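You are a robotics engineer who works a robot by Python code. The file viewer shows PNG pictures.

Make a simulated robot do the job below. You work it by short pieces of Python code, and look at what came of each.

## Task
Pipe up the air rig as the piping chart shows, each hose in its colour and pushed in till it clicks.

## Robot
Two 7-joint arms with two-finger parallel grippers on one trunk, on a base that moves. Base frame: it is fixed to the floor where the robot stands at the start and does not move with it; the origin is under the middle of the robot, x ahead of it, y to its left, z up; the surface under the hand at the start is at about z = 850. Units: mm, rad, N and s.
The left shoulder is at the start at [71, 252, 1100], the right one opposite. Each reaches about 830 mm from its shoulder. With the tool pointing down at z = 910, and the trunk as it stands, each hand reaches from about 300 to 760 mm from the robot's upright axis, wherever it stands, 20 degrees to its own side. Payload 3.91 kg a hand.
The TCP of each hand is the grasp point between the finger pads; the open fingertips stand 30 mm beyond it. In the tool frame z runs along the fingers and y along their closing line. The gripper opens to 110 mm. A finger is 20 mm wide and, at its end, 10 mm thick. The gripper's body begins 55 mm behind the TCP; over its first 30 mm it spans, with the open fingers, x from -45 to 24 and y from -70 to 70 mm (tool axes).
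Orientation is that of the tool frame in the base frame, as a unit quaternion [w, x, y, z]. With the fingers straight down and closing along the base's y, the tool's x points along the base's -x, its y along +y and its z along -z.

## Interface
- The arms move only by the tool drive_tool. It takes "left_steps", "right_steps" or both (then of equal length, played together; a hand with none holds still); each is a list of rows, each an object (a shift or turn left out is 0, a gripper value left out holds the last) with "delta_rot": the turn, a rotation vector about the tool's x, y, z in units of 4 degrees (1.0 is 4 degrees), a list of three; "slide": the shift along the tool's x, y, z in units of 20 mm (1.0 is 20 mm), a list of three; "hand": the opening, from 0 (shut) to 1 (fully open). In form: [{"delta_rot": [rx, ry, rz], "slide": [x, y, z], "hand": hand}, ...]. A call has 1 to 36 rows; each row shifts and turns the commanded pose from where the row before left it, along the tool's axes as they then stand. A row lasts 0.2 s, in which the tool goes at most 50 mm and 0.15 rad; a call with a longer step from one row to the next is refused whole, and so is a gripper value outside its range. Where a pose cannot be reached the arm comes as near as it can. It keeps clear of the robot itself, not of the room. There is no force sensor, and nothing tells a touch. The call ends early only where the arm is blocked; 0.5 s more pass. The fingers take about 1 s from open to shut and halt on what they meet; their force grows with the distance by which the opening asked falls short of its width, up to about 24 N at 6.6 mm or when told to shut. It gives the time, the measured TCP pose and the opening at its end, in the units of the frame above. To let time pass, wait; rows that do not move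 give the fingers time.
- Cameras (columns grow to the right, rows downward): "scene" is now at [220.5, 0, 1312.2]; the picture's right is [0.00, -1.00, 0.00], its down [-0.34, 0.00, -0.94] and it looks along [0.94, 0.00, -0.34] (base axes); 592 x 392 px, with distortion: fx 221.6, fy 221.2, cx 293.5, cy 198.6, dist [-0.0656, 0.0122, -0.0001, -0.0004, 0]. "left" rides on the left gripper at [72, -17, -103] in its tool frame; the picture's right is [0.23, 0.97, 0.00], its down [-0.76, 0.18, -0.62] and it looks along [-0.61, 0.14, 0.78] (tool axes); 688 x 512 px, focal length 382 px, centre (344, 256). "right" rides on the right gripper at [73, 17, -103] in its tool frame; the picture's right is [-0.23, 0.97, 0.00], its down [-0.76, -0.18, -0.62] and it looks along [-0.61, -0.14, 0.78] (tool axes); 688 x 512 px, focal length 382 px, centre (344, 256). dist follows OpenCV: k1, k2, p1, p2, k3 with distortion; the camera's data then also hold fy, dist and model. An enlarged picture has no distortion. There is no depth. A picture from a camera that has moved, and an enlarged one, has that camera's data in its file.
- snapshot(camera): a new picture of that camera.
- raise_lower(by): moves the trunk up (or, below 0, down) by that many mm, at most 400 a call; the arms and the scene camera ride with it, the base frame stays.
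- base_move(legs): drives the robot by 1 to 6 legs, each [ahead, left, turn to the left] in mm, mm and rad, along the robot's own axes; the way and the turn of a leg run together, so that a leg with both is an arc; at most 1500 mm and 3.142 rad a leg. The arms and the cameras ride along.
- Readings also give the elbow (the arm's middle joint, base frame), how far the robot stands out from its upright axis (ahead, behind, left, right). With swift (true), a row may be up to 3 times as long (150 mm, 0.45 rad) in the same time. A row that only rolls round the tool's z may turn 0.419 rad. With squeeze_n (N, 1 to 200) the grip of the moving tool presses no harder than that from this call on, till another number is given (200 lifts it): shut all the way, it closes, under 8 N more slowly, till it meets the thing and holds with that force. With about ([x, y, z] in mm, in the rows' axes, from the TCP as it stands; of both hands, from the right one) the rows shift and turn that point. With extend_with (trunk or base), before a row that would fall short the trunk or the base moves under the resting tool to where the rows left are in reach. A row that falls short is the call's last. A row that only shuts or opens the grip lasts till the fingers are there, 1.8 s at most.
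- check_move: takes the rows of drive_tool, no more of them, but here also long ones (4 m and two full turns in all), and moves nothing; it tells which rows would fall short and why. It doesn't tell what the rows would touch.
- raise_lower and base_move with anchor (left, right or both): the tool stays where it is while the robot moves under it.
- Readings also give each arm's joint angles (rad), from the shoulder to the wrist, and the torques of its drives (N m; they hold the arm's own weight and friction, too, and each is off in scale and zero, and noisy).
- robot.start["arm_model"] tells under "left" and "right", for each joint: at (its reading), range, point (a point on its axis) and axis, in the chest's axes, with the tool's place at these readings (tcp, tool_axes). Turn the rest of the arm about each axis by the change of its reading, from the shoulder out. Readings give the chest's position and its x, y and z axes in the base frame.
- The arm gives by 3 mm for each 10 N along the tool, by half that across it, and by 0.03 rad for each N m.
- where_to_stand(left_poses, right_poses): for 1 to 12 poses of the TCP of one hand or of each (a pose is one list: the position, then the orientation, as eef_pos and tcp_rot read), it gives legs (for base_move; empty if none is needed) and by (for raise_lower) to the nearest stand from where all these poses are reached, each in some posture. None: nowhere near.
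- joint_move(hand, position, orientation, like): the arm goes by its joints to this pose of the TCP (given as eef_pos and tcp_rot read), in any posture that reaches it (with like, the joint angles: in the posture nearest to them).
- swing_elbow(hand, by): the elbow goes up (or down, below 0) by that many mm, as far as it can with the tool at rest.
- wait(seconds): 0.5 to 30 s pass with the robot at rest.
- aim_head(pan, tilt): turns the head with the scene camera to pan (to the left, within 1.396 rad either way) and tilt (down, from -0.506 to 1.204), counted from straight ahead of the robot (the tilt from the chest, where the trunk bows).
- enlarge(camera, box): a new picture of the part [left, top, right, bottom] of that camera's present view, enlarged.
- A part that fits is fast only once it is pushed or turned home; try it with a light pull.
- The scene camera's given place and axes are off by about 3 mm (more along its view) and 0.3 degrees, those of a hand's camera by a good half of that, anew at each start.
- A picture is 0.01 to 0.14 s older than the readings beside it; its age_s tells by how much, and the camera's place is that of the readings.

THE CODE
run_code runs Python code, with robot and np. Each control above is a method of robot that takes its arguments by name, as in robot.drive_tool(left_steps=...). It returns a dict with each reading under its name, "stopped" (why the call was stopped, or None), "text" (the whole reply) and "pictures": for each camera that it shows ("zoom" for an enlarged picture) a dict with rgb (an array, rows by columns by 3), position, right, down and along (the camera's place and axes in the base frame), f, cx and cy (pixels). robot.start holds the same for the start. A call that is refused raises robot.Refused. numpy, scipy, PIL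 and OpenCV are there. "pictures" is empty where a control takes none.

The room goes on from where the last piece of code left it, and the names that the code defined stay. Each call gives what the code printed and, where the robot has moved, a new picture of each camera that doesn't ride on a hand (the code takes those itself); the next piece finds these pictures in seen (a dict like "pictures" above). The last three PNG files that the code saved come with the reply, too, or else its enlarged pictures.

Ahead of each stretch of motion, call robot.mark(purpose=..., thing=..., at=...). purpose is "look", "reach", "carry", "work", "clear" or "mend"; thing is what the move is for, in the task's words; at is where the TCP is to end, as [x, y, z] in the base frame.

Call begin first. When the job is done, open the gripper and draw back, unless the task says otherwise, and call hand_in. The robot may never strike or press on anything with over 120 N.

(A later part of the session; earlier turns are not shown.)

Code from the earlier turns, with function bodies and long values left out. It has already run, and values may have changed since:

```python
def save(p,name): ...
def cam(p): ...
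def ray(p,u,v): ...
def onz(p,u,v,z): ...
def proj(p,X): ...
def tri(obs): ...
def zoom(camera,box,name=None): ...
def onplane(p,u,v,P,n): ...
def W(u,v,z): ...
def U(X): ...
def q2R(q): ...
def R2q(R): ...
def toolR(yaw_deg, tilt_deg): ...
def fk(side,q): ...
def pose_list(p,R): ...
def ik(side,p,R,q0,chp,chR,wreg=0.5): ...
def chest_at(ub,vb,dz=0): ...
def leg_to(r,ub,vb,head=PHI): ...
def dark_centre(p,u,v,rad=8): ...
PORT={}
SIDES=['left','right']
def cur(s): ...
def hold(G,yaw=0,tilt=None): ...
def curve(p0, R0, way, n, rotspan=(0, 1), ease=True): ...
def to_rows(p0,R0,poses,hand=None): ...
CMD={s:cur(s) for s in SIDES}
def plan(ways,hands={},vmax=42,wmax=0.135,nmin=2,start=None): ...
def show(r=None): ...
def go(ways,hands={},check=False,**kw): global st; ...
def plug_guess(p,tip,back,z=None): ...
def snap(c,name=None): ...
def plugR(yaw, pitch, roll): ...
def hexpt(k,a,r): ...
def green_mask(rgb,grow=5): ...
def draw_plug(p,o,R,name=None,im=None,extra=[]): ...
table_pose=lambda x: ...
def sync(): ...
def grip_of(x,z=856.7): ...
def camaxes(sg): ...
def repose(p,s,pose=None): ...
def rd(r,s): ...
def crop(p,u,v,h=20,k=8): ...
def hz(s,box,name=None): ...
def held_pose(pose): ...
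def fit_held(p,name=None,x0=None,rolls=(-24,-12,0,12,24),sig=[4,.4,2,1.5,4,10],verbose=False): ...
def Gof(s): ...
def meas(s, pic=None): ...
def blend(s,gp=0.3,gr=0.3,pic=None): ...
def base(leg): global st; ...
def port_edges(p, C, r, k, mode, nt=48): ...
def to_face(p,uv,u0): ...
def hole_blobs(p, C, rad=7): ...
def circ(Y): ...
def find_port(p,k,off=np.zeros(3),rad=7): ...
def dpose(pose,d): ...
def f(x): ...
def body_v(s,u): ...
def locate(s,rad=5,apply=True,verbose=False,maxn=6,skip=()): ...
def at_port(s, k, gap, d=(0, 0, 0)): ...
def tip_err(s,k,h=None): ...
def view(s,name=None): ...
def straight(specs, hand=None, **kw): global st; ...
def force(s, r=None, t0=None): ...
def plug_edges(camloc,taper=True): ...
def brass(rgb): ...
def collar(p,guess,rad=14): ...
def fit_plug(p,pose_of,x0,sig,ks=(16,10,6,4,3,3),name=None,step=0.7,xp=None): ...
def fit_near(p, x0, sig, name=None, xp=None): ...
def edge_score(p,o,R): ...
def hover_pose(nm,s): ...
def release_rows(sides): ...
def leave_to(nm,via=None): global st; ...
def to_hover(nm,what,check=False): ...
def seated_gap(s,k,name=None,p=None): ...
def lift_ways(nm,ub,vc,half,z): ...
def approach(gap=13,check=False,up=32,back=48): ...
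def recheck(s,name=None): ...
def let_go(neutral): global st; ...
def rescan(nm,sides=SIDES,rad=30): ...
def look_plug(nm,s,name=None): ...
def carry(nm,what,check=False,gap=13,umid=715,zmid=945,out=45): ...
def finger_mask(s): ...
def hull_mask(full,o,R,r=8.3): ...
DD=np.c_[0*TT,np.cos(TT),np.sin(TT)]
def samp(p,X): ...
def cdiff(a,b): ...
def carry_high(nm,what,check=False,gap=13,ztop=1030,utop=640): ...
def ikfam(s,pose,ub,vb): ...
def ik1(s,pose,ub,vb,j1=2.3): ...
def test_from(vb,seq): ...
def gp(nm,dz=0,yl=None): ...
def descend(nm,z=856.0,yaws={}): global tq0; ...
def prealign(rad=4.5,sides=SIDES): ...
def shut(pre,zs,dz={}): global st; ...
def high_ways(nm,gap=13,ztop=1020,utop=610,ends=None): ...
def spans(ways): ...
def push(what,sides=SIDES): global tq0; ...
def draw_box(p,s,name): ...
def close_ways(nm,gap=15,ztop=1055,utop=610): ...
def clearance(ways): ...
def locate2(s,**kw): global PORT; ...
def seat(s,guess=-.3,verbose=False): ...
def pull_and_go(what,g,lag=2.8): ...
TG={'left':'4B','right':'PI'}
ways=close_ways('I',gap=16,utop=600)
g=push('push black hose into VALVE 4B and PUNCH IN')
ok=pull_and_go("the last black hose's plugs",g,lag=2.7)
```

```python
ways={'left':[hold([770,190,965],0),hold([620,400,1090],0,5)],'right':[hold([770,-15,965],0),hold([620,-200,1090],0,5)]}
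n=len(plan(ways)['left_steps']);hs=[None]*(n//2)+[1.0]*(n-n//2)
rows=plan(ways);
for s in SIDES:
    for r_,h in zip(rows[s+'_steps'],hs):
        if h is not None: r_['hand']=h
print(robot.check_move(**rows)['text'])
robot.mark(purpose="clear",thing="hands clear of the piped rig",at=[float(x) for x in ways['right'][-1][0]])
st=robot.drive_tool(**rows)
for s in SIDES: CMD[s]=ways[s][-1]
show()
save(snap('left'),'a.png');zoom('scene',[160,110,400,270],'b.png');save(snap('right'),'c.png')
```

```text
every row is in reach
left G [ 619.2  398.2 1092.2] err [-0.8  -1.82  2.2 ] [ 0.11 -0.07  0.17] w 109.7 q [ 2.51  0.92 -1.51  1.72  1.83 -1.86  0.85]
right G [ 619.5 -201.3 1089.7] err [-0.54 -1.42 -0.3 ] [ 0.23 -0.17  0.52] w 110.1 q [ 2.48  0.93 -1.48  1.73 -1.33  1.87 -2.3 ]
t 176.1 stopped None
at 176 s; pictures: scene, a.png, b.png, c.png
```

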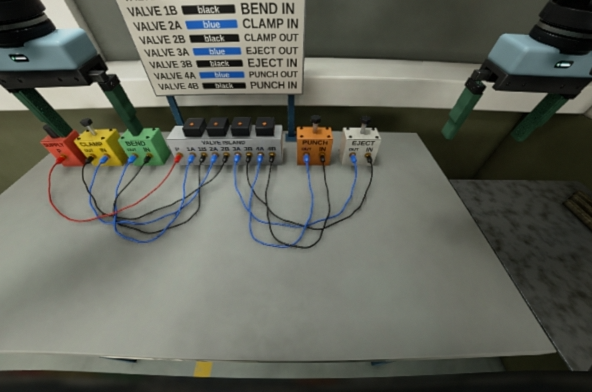

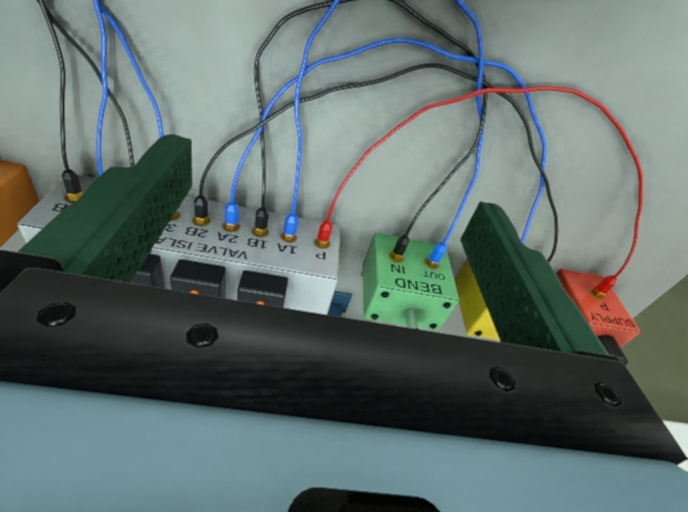

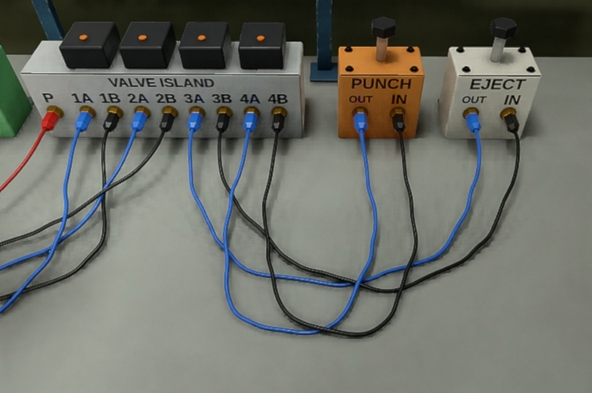

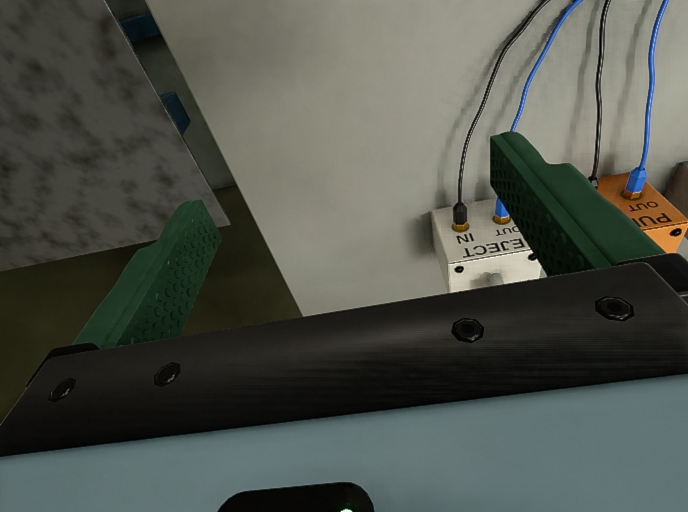

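```python
zoom('scene',[44,128,164,188],'a.png');hz('left',[185,180,345,280],'b.png');hz('left',[365,215,465,290],'c.png')
for k in ['2B','2A','1B','1A','P','BI','BO','SUP']:
    full=repose(snap('left'),'left');c=proj(full,W(*(PORT[k]+[-8,0,0])));p=hz('left',[c[0]-57,c[1]-43,c[0]+57,c[1]+43])
    C=PORT[k]+[.31,0,0];ok_=DD[:,2]>-.1;t=np.arange(-7,7.01,.25);S=np.array([[0,a,b] for a in t for b in t])
    a_=samp(p,C+S[:,None]+8.9*DD[ok_]);b_=samp(p,C+S[:,None]+10.1*DD[ok_]);c_=samp(p,C+S[:,None]+8.3*DD[ok_])
    sft=S[np.argmax((np.minimum(cdiff(a_,b_),2.)-np.minimum(cdiff(a_,c_),2.)).mean(1))]
    keep=PORT[k].copy();PORT[k]=keep+sft;print(sft,end=' ');seated_gap('left',k,p=p);PORT[k]=keep
```

```text
[ 0.   1.5 -4. ] left 2B gap 0.02 [-0.02 -0.   -0.75 -0.96  0.48] 0.95
[ 0.    1.75 -4.  ] left 2A gap 0.08 [ 0.01 -0.   -0.25 -1.71  2.18] 0.95
[ 0.    1.75 -4.25] left 1B gap -0.04 [-0.18 -0.   -0.64 -0.65  9.55] 0.93
[ 0.    1.75 -4.25] left 1A gap 0.1 [ 0.12 -0.    0.02 -1.35  3.29] 0.91
[ 0.    2.   -4.25] left P gap 0.03 [ 0.23 -0.    0.72 -1.76 -6.79] 0.9
[ 0.    2.25 -4.75] left BI gap -0.56 [ 0.11  0.    0.57  0.32 -7.69] 0.83
[ 0.   2.5 -4.5] left BO gap -0.11 [ 0.02 -0.   -0.34 -1.66 -4.37] 0.9
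[ 0.    3.25 -5.  ] left SUP gap -0.5 [ 0.22  0.   -0.54  0.16 11.65] 0.99
at 176 s; pictures: a.png, b.png, c.png
```

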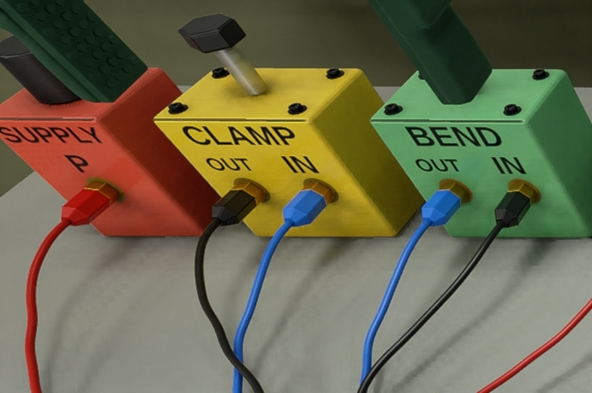

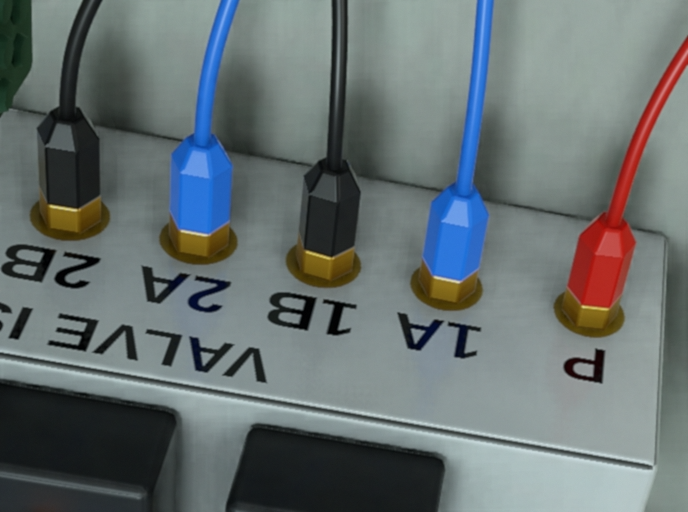

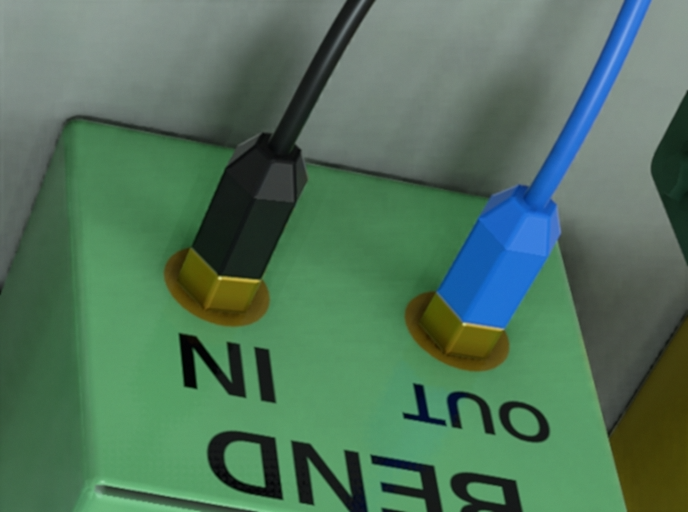

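Request:
hand_in()

```text
Handed in.
```

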